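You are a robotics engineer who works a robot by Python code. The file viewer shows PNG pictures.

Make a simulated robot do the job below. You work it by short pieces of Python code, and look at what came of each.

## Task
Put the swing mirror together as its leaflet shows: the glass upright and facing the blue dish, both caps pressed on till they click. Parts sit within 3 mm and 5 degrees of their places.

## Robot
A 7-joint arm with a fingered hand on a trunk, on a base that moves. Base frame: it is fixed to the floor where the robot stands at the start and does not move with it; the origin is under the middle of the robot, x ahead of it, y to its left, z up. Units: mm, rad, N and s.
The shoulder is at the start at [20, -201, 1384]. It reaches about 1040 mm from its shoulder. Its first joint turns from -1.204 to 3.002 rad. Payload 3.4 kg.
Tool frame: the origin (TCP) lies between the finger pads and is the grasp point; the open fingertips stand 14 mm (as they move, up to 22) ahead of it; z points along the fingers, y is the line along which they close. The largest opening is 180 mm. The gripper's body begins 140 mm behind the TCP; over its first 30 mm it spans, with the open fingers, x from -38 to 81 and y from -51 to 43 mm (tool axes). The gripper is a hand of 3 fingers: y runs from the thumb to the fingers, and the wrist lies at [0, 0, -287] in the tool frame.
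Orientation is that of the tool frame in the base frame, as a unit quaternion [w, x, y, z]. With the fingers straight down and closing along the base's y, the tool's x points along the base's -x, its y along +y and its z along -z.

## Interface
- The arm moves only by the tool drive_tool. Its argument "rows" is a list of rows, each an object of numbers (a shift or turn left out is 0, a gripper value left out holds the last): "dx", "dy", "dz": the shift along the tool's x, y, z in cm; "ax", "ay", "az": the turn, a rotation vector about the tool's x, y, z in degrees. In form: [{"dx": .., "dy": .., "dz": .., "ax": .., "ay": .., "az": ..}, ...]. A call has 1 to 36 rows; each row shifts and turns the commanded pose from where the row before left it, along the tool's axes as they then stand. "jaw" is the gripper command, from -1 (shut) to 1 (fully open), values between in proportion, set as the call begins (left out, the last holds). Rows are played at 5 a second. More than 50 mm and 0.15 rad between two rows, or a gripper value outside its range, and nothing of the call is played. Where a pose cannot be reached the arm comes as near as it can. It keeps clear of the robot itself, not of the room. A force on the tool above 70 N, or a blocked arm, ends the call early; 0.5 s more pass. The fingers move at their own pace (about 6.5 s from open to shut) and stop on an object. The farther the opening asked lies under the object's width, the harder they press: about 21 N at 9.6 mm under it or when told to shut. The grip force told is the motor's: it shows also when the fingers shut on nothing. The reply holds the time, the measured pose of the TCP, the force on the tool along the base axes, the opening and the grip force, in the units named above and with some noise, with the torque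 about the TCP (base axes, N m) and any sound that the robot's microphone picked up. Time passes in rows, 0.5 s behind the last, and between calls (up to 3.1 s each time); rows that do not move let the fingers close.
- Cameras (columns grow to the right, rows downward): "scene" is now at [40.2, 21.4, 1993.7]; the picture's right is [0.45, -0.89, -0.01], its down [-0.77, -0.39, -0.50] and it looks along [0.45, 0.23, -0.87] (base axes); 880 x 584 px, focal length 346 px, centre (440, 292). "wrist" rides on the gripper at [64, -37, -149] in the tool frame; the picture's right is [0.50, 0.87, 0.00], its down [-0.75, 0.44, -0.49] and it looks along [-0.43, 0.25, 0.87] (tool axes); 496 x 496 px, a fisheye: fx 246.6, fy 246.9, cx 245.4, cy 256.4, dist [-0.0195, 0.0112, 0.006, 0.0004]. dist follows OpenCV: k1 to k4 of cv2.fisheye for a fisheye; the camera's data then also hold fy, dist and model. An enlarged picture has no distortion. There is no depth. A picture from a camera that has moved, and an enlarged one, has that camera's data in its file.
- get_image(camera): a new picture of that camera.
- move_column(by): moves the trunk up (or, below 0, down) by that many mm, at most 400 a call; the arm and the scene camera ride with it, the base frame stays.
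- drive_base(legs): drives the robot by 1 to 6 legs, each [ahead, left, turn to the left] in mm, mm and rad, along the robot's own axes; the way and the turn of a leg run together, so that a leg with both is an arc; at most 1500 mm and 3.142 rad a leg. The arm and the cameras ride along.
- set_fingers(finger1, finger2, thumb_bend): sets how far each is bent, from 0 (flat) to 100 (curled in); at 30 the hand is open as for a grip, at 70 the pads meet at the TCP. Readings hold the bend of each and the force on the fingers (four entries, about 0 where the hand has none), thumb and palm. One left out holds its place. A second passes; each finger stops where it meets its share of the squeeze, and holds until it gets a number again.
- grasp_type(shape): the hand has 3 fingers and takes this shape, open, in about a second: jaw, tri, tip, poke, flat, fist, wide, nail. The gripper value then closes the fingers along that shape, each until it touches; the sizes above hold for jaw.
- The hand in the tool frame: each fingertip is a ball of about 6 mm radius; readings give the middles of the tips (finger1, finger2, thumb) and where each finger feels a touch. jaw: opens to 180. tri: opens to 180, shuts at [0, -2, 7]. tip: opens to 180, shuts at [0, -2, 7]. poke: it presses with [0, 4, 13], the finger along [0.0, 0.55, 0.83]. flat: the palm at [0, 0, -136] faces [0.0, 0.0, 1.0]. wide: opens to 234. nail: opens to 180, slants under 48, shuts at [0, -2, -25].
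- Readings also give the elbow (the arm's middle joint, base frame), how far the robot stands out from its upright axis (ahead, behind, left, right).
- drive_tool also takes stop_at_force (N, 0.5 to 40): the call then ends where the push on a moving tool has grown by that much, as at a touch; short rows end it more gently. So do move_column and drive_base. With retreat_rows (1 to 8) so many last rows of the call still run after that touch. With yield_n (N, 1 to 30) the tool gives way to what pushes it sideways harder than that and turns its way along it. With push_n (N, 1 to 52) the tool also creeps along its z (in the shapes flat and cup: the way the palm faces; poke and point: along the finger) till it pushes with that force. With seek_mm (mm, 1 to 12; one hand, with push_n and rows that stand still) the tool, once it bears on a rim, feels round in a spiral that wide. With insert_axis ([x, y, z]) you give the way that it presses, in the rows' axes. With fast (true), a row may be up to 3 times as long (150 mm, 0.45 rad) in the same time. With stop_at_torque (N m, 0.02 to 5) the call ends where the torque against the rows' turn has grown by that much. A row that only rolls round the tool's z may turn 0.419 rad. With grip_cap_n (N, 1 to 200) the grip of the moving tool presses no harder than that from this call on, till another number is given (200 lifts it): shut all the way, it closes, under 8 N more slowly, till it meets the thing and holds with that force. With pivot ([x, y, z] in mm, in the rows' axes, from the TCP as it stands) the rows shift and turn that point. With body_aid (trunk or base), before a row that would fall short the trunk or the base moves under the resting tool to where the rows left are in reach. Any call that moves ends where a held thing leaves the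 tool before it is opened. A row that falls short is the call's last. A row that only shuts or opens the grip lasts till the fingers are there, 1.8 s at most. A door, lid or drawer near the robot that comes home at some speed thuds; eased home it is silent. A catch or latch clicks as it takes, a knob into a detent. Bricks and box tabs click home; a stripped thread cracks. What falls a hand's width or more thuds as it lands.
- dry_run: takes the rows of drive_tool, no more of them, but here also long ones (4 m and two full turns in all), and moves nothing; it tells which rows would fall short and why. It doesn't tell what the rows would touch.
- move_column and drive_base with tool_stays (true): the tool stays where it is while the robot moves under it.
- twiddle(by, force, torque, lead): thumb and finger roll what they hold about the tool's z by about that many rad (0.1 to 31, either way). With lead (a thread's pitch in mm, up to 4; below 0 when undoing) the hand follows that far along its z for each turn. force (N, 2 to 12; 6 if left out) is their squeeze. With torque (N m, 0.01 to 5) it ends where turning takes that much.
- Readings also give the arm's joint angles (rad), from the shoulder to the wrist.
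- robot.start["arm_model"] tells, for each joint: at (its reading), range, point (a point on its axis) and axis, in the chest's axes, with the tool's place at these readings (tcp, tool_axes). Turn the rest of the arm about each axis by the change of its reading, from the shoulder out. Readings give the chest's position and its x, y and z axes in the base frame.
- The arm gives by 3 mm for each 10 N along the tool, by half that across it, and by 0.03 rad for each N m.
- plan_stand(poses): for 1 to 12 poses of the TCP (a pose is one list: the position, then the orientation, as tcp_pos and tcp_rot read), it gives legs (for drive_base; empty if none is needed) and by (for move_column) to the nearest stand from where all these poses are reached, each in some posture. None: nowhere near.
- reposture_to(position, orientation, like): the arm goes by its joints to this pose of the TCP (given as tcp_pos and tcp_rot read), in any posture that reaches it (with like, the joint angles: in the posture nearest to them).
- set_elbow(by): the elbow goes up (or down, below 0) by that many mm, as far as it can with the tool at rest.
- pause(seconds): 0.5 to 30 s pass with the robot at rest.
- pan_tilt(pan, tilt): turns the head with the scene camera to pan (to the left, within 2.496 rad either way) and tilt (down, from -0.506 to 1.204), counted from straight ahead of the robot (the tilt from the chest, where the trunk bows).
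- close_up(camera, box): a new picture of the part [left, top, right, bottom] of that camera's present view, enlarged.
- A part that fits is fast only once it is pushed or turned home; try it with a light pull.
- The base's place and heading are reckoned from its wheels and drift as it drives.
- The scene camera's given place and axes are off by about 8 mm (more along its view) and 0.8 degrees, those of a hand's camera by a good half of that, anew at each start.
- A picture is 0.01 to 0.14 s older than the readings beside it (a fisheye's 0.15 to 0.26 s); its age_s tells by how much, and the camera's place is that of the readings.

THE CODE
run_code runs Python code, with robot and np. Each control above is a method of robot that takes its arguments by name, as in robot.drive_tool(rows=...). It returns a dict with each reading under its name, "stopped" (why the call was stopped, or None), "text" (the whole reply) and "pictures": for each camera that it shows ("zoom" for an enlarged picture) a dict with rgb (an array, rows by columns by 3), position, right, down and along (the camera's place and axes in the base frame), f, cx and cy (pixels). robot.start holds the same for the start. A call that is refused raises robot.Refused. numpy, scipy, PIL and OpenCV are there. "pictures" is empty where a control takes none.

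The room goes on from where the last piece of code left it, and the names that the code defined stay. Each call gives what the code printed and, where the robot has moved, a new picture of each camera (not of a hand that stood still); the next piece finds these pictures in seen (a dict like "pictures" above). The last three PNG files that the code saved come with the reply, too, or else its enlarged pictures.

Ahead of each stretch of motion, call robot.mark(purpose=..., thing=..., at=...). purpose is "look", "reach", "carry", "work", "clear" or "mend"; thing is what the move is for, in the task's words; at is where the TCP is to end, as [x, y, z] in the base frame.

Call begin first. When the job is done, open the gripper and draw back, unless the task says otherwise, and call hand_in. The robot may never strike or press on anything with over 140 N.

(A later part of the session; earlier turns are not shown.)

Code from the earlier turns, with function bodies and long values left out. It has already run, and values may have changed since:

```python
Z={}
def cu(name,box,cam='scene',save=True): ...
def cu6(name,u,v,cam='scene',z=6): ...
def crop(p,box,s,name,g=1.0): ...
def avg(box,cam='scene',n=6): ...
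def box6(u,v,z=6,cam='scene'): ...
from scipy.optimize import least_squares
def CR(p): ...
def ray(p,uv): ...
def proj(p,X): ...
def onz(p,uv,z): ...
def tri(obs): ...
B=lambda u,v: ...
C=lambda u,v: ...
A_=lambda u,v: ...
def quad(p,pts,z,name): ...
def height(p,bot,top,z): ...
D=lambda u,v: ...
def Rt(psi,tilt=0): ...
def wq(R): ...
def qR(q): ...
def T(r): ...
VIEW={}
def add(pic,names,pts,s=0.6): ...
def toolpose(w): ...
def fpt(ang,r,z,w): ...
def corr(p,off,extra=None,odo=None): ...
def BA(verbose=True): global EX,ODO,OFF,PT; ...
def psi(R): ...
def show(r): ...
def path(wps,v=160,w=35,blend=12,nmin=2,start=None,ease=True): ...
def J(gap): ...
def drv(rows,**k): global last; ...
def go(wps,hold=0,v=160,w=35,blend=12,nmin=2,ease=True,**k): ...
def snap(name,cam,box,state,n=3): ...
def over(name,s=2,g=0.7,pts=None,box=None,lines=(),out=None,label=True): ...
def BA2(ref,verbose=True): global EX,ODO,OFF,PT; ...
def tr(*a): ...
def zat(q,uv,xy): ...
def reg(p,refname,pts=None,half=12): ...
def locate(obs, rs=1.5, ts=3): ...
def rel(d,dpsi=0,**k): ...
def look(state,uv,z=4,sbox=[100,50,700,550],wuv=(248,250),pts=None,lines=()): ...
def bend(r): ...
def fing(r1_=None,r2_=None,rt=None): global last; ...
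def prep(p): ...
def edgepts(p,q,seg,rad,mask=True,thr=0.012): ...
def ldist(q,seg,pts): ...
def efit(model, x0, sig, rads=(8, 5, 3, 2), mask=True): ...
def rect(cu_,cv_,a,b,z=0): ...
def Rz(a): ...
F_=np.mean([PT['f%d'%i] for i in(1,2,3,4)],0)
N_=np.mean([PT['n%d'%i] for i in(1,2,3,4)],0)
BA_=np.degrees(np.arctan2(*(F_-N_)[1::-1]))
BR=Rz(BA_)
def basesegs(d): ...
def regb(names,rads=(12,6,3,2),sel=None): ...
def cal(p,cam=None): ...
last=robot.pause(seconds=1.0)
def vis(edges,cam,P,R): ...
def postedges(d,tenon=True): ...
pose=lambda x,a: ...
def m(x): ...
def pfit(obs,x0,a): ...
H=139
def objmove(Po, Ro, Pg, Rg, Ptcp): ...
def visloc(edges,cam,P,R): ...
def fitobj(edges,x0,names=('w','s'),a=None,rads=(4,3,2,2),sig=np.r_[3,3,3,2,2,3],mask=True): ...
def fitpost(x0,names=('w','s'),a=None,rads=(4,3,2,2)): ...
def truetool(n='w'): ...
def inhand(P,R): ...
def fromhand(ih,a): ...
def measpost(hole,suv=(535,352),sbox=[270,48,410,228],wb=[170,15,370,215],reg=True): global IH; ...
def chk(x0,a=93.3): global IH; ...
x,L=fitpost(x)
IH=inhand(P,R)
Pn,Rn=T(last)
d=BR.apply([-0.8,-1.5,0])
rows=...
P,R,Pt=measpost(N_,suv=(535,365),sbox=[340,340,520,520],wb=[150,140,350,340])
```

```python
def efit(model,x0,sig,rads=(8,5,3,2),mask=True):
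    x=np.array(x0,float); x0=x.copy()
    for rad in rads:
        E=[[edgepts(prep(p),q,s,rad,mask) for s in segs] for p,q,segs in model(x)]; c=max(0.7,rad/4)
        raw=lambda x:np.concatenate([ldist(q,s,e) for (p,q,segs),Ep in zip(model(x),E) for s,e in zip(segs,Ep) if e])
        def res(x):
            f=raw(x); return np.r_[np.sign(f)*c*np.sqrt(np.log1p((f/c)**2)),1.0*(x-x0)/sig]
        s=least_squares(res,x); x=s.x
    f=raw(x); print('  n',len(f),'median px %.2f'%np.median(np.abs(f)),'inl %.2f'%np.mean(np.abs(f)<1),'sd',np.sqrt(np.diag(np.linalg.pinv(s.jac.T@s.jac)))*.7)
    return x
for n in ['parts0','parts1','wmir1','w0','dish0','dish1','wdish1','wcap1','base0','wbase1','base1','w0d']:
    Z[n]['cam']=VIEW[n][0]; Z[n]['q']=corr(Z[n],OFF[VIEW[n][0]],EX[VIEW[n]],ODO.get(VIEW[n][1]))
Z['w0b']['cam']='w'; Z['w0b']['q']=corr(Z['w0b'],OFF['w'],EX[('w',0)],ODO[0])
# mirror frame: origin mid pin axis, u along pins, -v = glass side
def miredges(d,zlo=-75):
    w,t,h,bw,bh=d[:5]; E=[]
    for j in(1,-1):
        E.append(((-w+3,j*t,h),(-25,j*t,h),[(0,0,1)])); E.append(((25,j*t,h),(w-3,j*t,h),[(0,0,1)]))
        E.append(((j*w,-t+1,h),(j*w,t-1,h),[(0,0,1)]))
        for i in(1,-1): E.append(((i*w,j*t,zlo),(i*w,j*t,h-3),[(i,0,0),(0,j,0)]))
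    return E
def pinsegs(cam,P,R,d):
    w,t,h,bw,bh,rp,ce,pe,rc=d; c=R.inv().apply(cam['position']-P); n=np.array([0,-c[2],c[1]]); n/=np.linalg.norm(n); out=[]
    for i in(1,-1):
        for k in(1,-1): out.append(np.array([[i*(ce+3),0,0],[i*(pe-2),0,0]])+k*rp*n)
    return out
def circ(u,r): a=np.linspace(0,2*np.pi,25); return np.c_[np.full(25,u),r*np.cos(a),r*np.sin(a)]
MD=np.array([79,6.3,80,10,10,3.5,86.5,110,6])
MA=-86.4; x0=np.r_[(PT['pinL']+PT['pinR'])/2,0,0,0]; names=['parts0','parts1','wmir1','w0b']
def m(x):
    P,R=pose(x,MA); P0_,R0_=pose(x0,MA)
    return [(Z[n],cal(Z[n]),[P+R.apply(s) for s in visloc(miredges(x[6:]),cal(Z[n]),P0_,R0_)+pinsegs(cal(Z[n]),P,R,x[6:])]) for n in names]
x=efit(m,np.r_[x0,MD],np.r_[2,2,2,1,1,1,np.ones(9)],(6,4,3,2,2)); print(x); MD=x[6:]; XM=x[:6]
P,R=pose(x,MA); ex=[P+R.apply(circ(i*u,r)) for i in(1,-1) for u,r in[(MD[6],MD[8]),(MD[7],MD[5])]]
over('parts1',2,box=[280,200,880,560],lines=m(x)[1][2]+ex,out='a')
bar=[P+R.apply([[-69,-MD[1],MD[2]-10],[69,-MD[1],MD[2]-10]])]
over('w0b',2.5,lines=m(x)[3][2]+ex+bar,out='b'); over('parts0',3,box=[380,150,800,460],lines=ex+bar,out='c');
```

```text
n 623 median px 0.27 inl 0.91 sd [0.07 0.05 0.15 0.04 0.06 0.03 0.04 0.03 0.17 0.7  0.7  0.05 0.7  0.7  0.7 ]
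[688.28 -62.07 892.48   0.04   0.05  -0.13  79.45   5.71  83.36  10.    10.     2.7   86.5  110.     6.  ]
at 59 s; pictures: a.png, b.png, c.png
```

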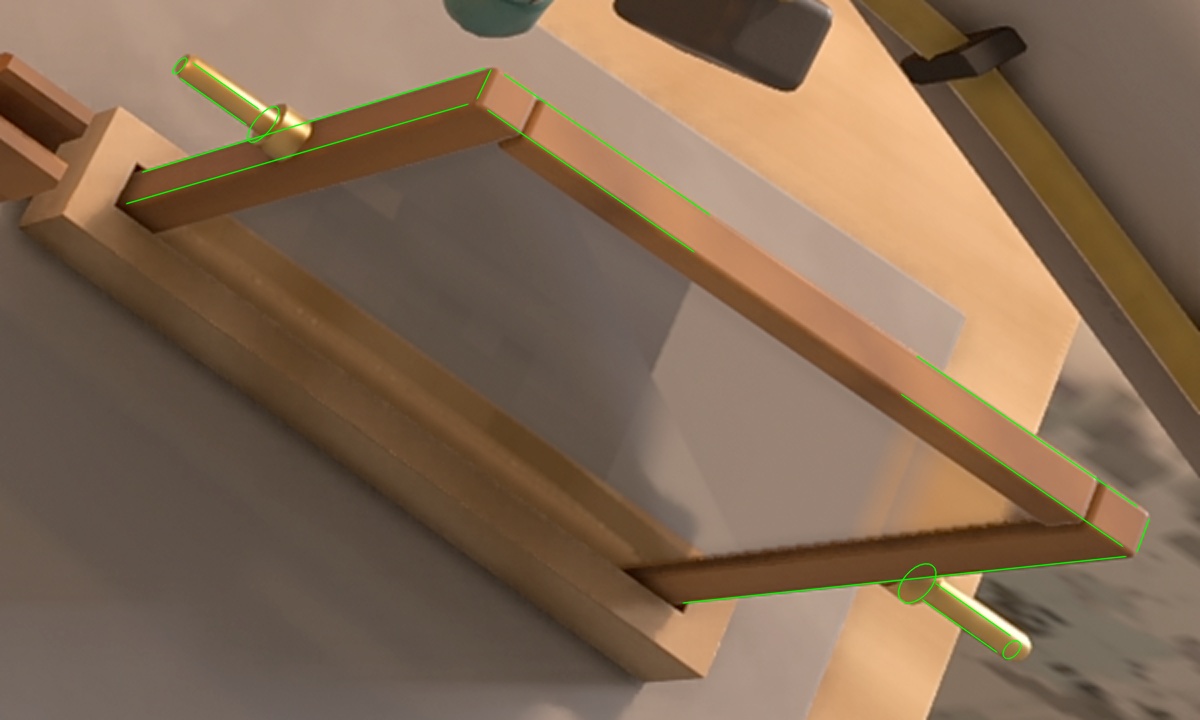

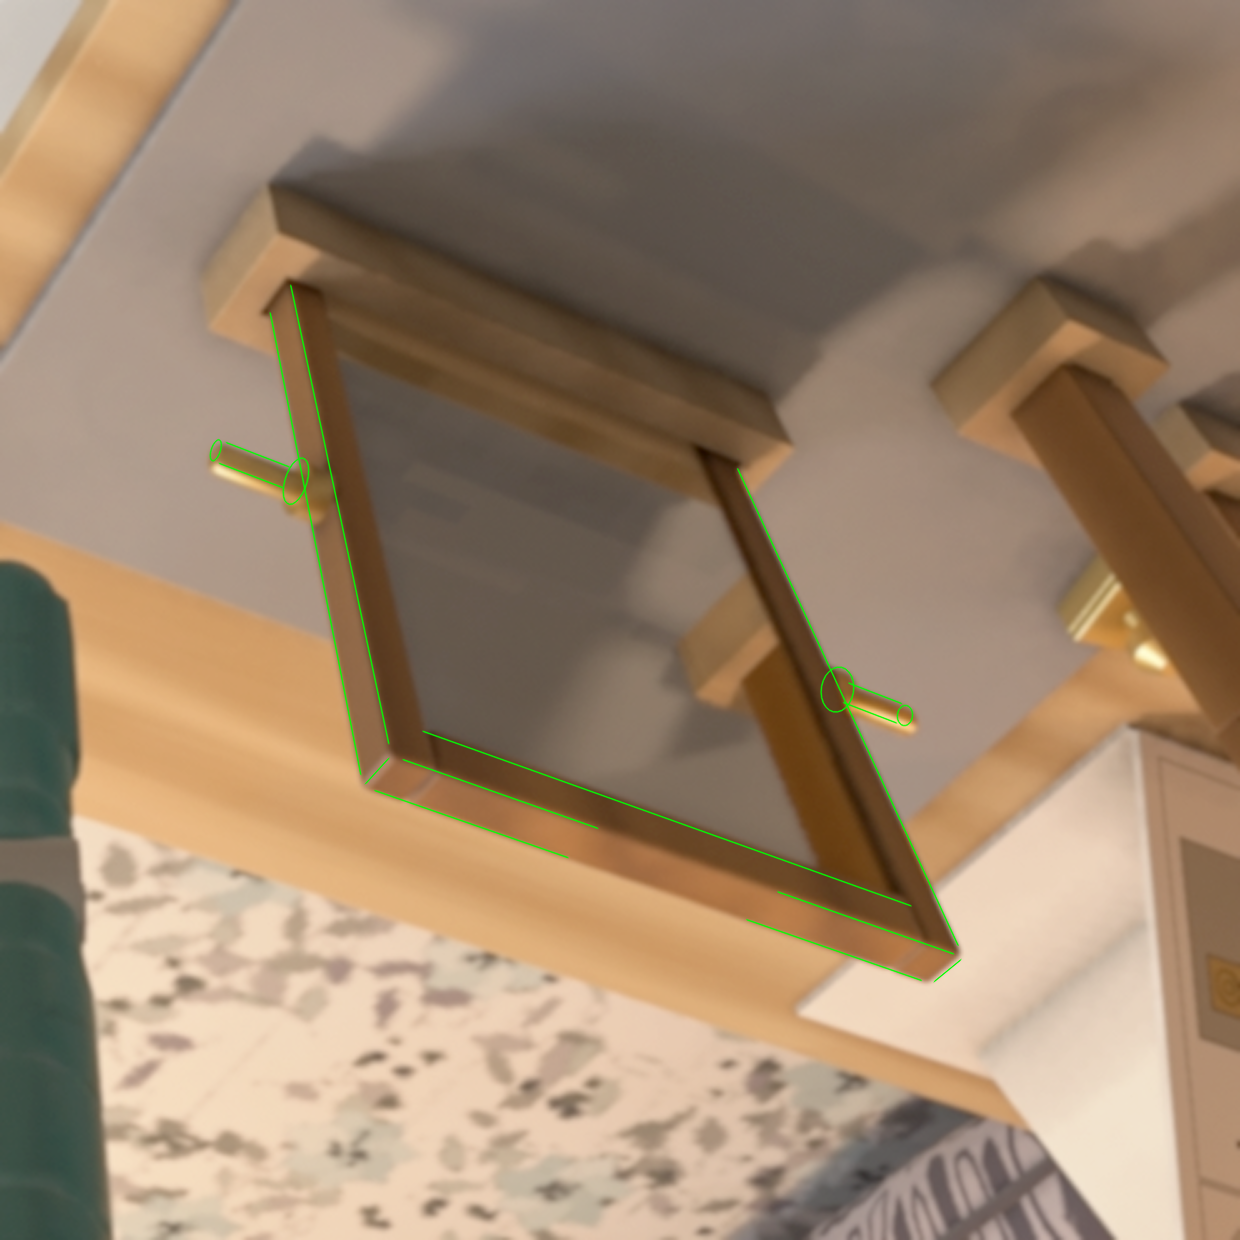

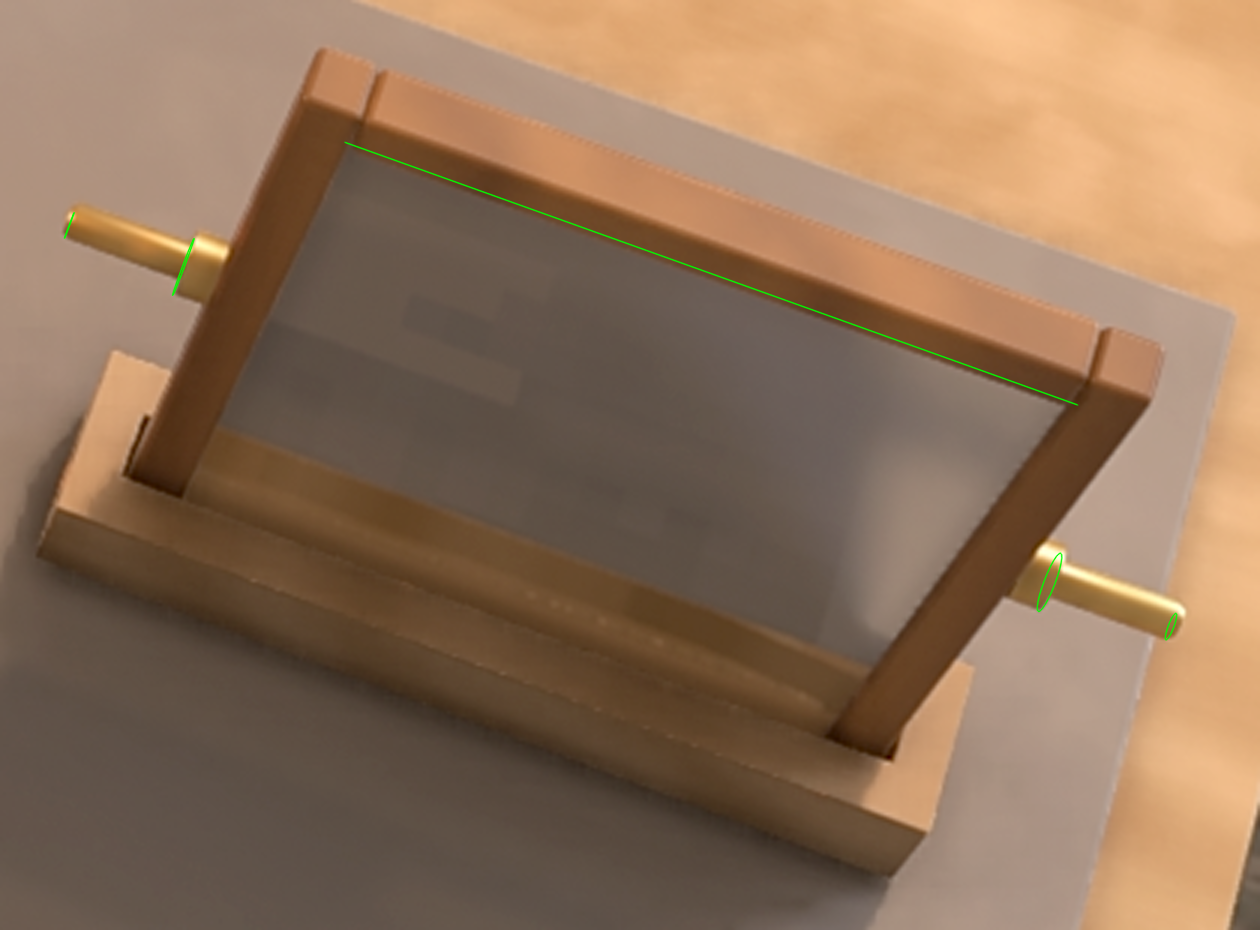

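```python
MD[2]=79.8; MD[5]=3.5; XM[2]=896.05
robot.mark(purpose='clear',thing='second post',at=[484,383,995])
drv([{'dy':-0.03,'dz':-0.12},{'dy':-0.1,'dz':-0.08},{'dy':-0.1},{'dy':-0.05},{'dz':0},{'dz':0}],jaw=J(44))
if last['finger_gap']>38 and max(last['finger forces'])<1:
    Pn,Rn=T(last)
    rows=path([(Pn+[0,0,45],Rt(143.6)),(Pn+[12,-25,75],Rt(134)),([684,-48,1030],Rt(10)),([690,-62,996],Rt(3.5))],v=130,w=41,blend=7)
    d=robot.dry_run(rows=rows)['text']; print(len(rows),d)
    if d.startswith('every'):
        robot.mark(purpose='reach',thing='mirror',at=[689,-62,964])
        drv(rows+[{'dz':0}])
        snap('w','w',[130,110,370,350],0,2); snap('s','s',box6(695,435,5.5),0,2); snap('sb','s',box6(535,360),0,2)
        regb(['sb'])
        for h in (F_,N_): fitpost(np.r_[h,0,0,0],names=('sb',))
        def mirlines(x,a):
            P,R=pose(x,a); return [P+R.apply(circ(i*u,r)) for i in(1,-1) for u,r in[(MD[6],MD[8]),(MD[7],MD[5])]]
        x,L=fitobj(miredges(MD),XM+[-3,-0.5,-1,0,0,0],a=MA,rads=(8,5,3,2,2)); P,R=pose(x,MA); IH=inhand(P,R); print(IH[0],IH[0]+IH[1].apply([0,0,MD[2]]))
        over('w',2.5,lines=L[0]+mirlines(x,MA),out='a'); over('s',2,lines=L[1]+mirlines(x,MA),out='b')
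```

```text
t 60.3 pos [484.5 379.6 937.5] psi 143.50 z-axis(mrad) [-41.23  37.41] F [0.3, 0.4, 0.7] M [0.02, 0.01, 0.03] gap 43.8 grip 0.1 ff [0.0, 0.0, 0.0, 0.0, 0.0, 0.0] stopped None
  tips [[25.1, 14.5, 6.7], [-25.0, 15.2, 6.3], [0.6, -27.4, 7.1]] q [1.182, 0.806, -1.581, 2.159, 1.215, -1.443, -0.833] elbow [434.5, 14.5, 1274.1] trunk [-490.0, 53.0]
   {'mean force': [0.06, -0.28, 0.0], "joints allow a turn about the tool's z of": [4.014, -2.094]}
24 every row is in reach
fingertips at the last pose, as now bent (base frame): [[703.0, -34.0, 989.0], [707.0, -84.0, 989.0], [663.0, -62.0, 989.0]]
t 66.1 pos [690.  -62.4 998.2] psi 3.40 z-axis(mrad) [ 0.08 -2.83] F [0.1, 0.9, 0.3] M [0.03, -0.03, 0.02] gap 44.1 grip 0.0 ff [0.0, 0.0, 0.0, 0.1, 0.1, 0.0] stopped None
  tips [[25.1, 14.5, 6.7], [-25.9, 14.2, 7.0], [0.6, -27.4, 7.1]] q [1.246, 1.309, -1.405, 1.492, 1.491, -1.417, 0.429] elbow [331.2, -133.4, 1346.5] trunk [-490.0, 53.0]
   {"joints allow a turn about the tool's z of": [2.618, -3.316]}
  n 187 median px 0.25 inl 0.97 sd [0.62 0.6  0.48 0.7  0.79 0.58]
reg ['sb'] [-0.41  0.16  1.46 -0.28 -0.52  0.28]
  n 86 median px 0.24 inl 0.99 sd [0.8  0.24 1.74 0.08 0.14 0.36]
obj [592.82 549.46 813.49   0.01   0.08   2.58]
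  n 82 median px 0.23 inl 0.99 sd [0.7  0.12 1.77 0.08 0.16 0.33]
obj [476.65 386.57 813.77   0.03   0.27   0.38]
  n 239 median px 0.37 inl 0.85 sd [0.21 0.16 0.18 0.11 0.14 0.05]
obj [686.97 -62.76 893.4    0.01   0.08   0.16]
[  0.23  -3.08 103.66] [-0.03 -3.03 23.86]
at 66 s; pictures: scene, wrist, a.png, b.png
```

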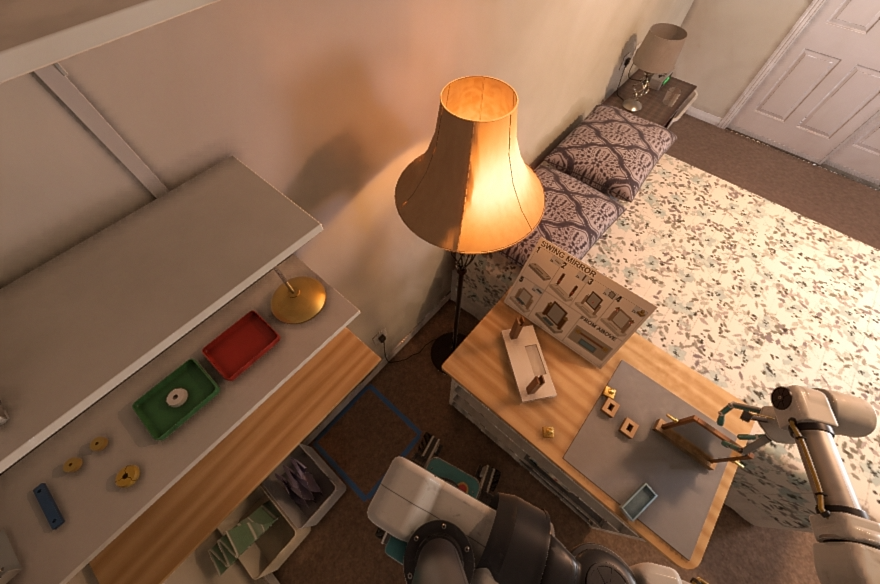

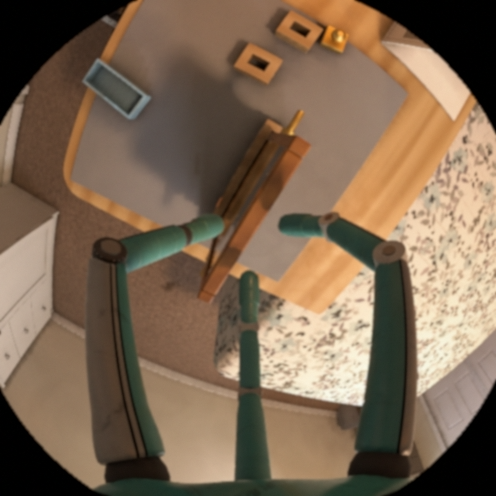

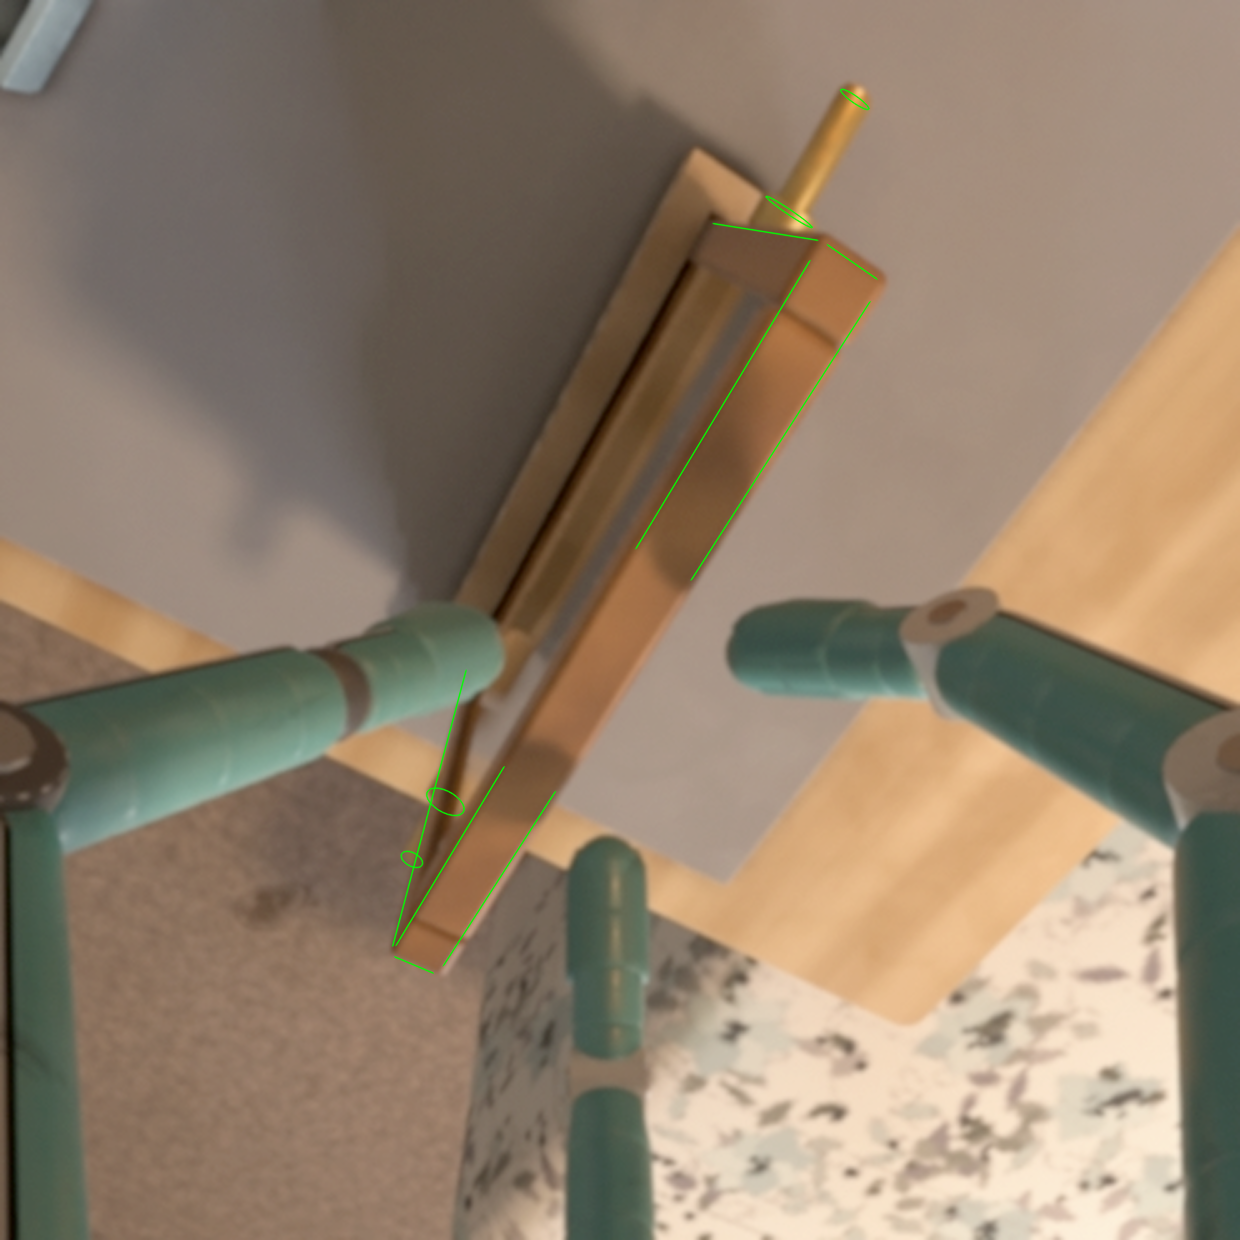

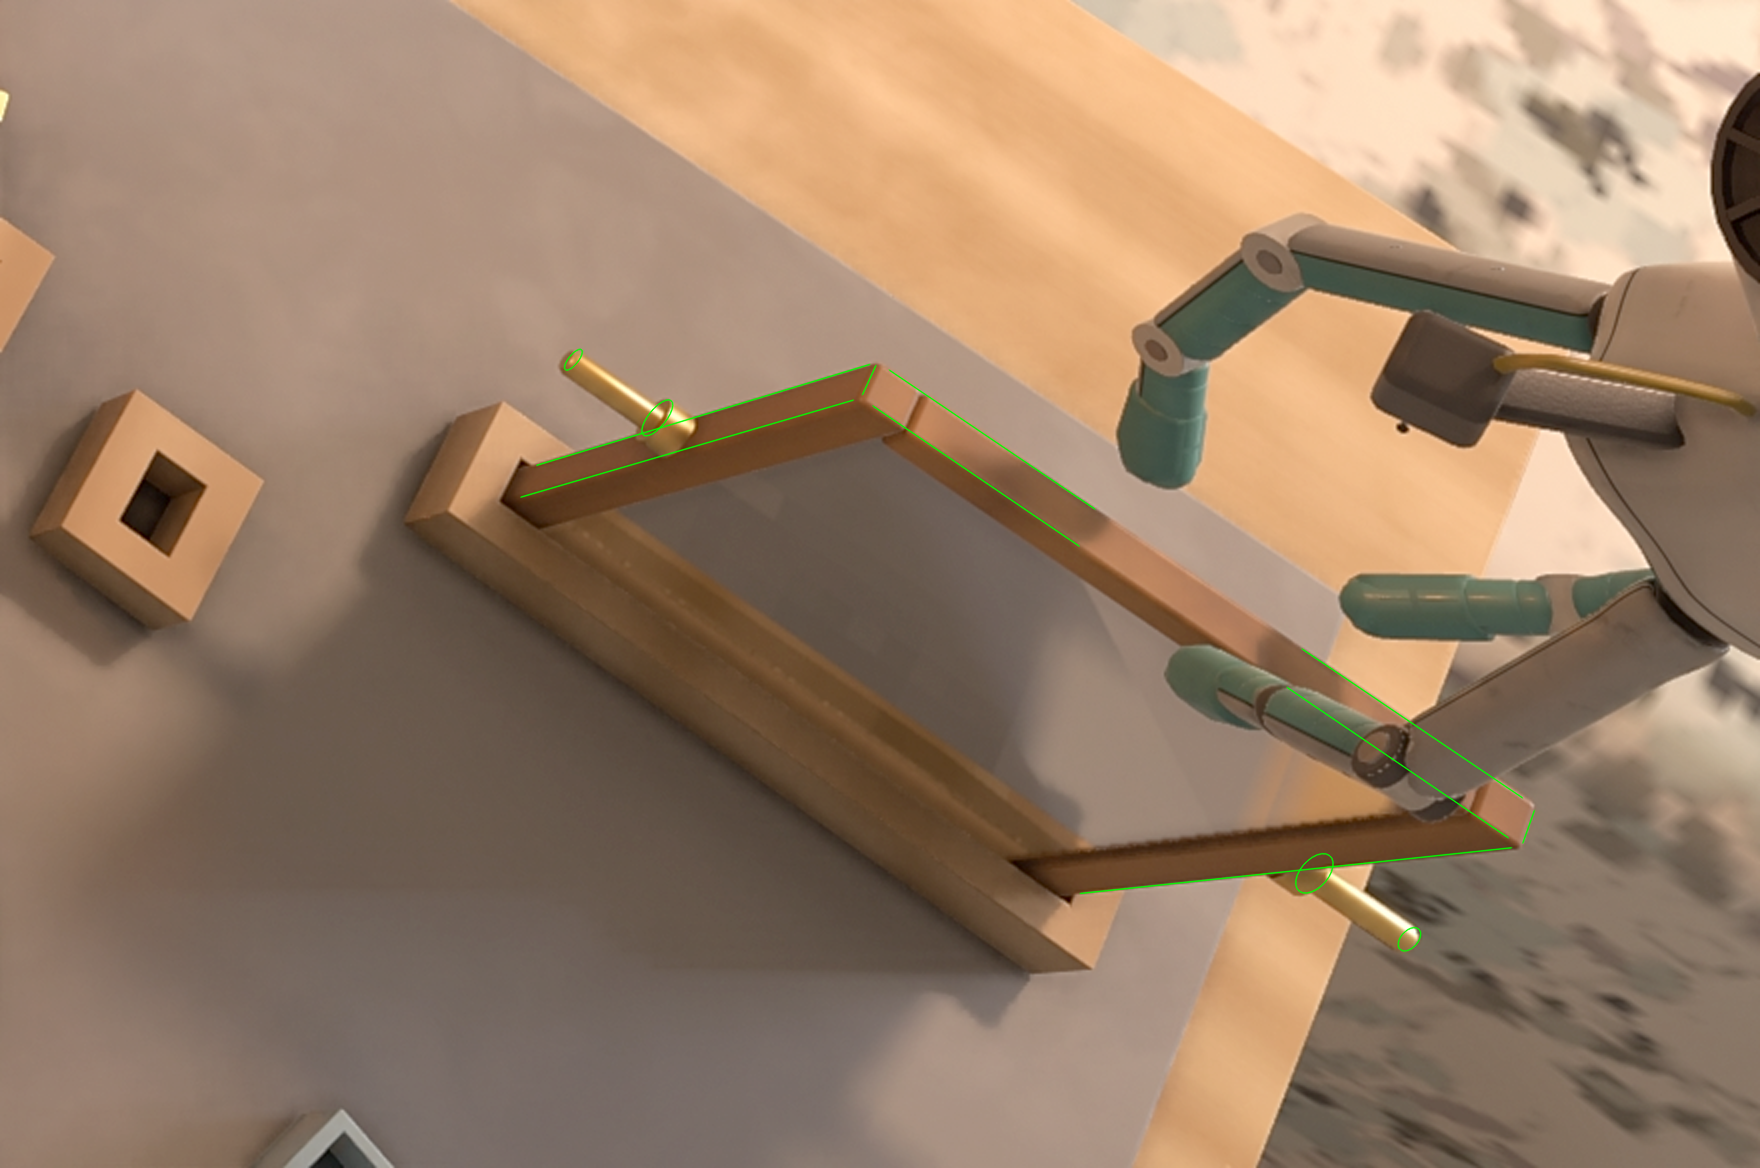

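```python
rel([0.6,0,-33.5],v=60,jaw=J(38))
drv([{'dz':0}]*8,jaw=-1)
snap('w','w',[120,100,400,380],0,2); snap('s','s',box6(695,435,5.5),0,2)
x,L=fitobj(miredges(MD),x,a=MA,rads=(10,6,3,2,2)); P,R=pose(x,MA); IH=inhand(P,R); print(IH[0],IH[0]+IH[1].apply([0,0,MD[2]]))
over('w',2.5,lines=L[0]+mirlines(x,MA),out='a'); over('s',2,lines=L[1]+mirlines(x,MA),out='b');
```

```text
t 67.4 pos [692.3 -60.9 962.8] psi 3.40 z-axis(mrad) [ 0.08 -2.83] F [-0.6, -0.8, 0.4] M [-0.02, -0.03, 0.03] gap 38.4 grip 0.0 ff [0.1, 0.0, 0.0, 0.0, 0.0, 0.1] stopped None
  tips [[21.6, 12.9, 6.6], [-22.0, 13.0, 6.9], [0.0, -25.5, 6.6]] q [1.192, 1.281, -1.417, 1.461, 1.477, -1.349, 0.428] elbow [336.6, -128.6, 1335.8] trunk [-490.0, 53.0]
   {"joints allow a turn about the tool's z of": [2.618, -3.316]}
t 71.5 pos [691.7 -59.8 962.9] psi 3.40 z-axis(mrad) [ 1.54 -4.2 ] F [0.4, -0.4, -0.3] M [0.03, -0.07, 0.0] gap 10.8 grip 21.1 ff [0.0, 0.0, 0.1, 0.0, 20.1, 0.0] stopped None
  tips [[4.7, 3.3, 6.0], [-2.8, 3.7, 6.1], [-0.1, -11.8, 5.2]] q [1.19, 1.286, -1.417, 1.471, 1.475, -1.347, 0.435] elbow [334.1, -127.2, 1337.5] trunk [-490.0, 53.0]
   {'mean force': [0.17, -0.01, 0.0], 'touch': [None, None, [-0.6, -10.0, 2.9]], "joints allow a turn about the tool's z of": [2.618, -3.316]}
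  n 214 median px 0.26 inl 0.87 sd [0.26 0.2  0.22 0.14 0.2  0.06]
obj [691.11 -66.06 890.01  -1.14  -1.77  -0.42]
[-6.85 -1.42 73.2 ] [-5.35 -3.75 -6.55]
at 72 s; pictures: scene, wrist, a.png, b.png
```

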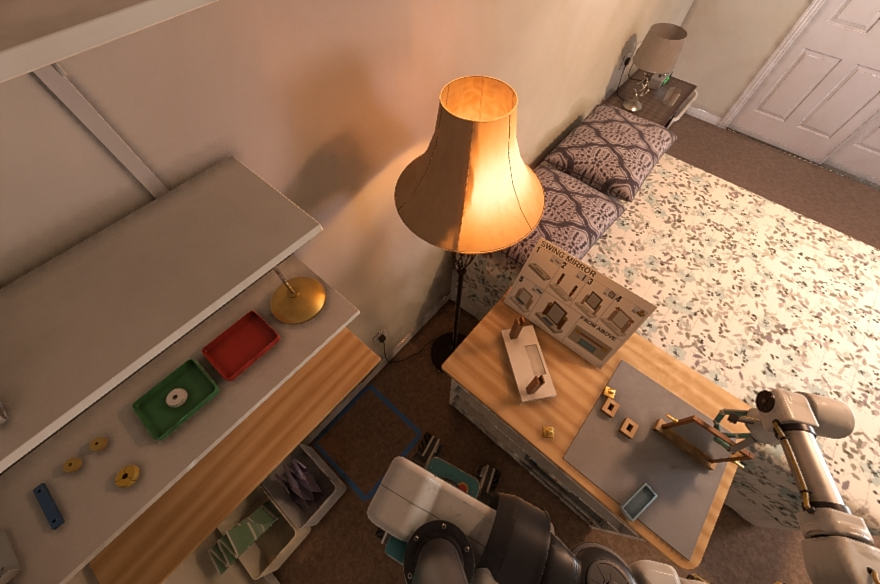

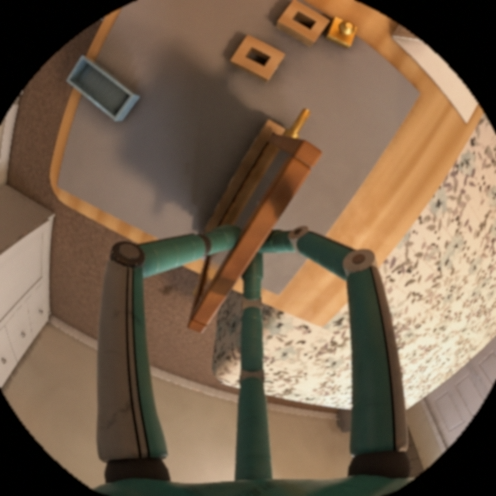

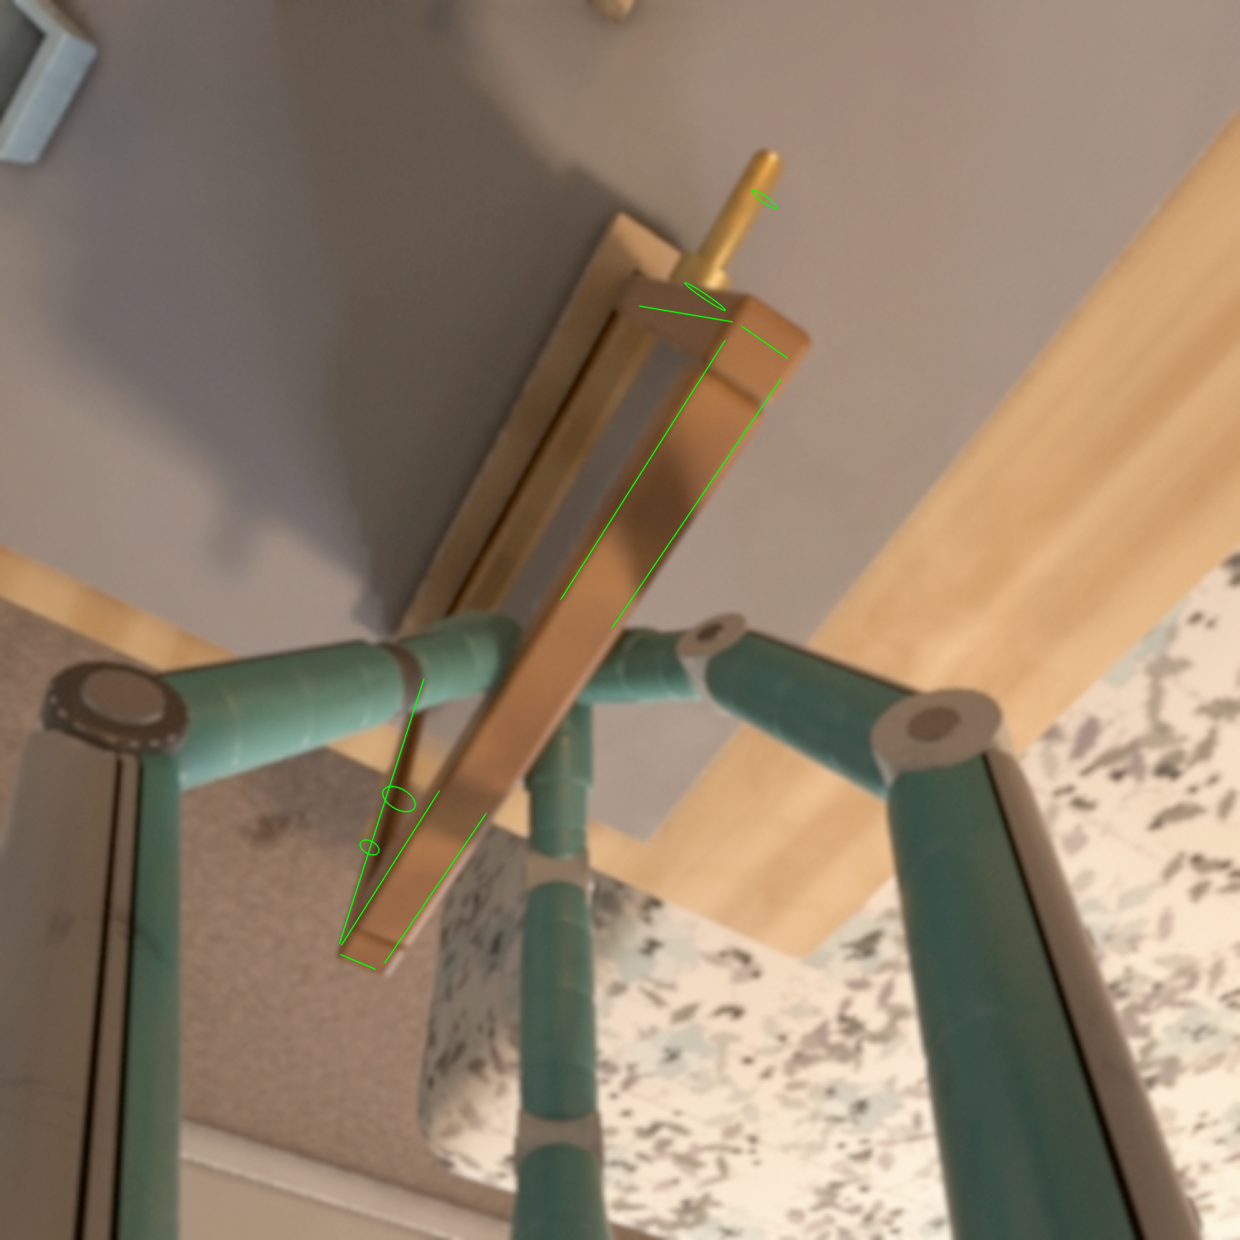

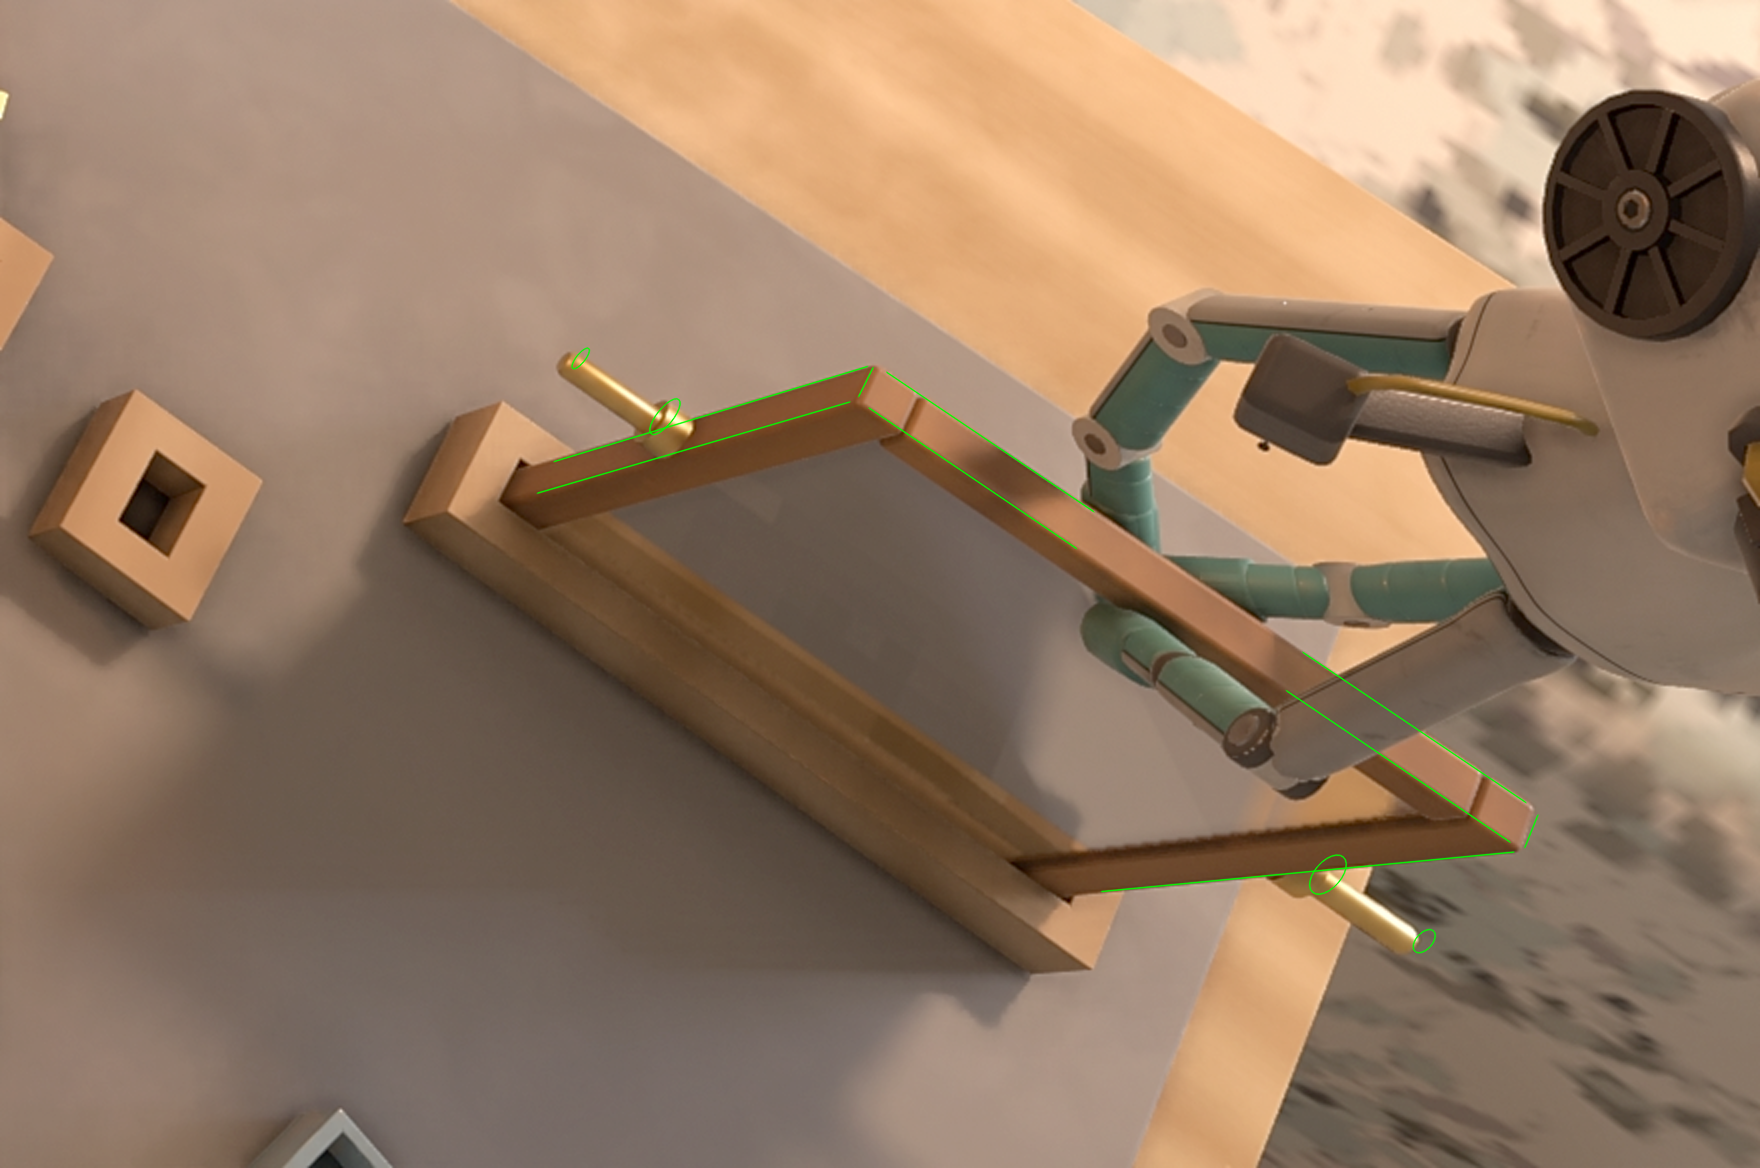

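```python
robot.mark(purpose='carry',thing='mirror',at=[530,469,1000])
rel([0,0,32],v=40,hold=2)
snap('w','w',[120,100,400,380],0,2); snap('s','s',box6(700,435,5.5),0,2)
over('w',2.5,out='a'); over('s',2,out='b');
```

```text
t 73.9 pos [691.8 -58.8 991.6] psi 3.40 z-axis(mrad) [-1.37 -1.46] F [-0.5, -0.5, -3.6] M [0.01, 0.0, 0.05] gap 10.9 grip 20.7 ff [0.0, 0.0, 0.0, 0.0, 20.5, 0.0] stopped None
  tips [[4.7, 3.3, 6.0], [-2.8, 3.7, 6.1], [-0.1, -11.8, 5.2]] q [1.225, 1.304, -1.386, 1.494, 1.482, -1.414, 0.435] elbow [330.1, -133.2, 1346.0] trunk [-490.0, 53.0]
   {'mean force': [-0.07, 0.14, -3.36], 'touch': [None, None, [-0.5, -10.8, 4.0]], "joints allow a turn about the tool's z of": [2.443, -3.316]}
at 74 s; pictures: scene, wrist, a.png, b.png
```

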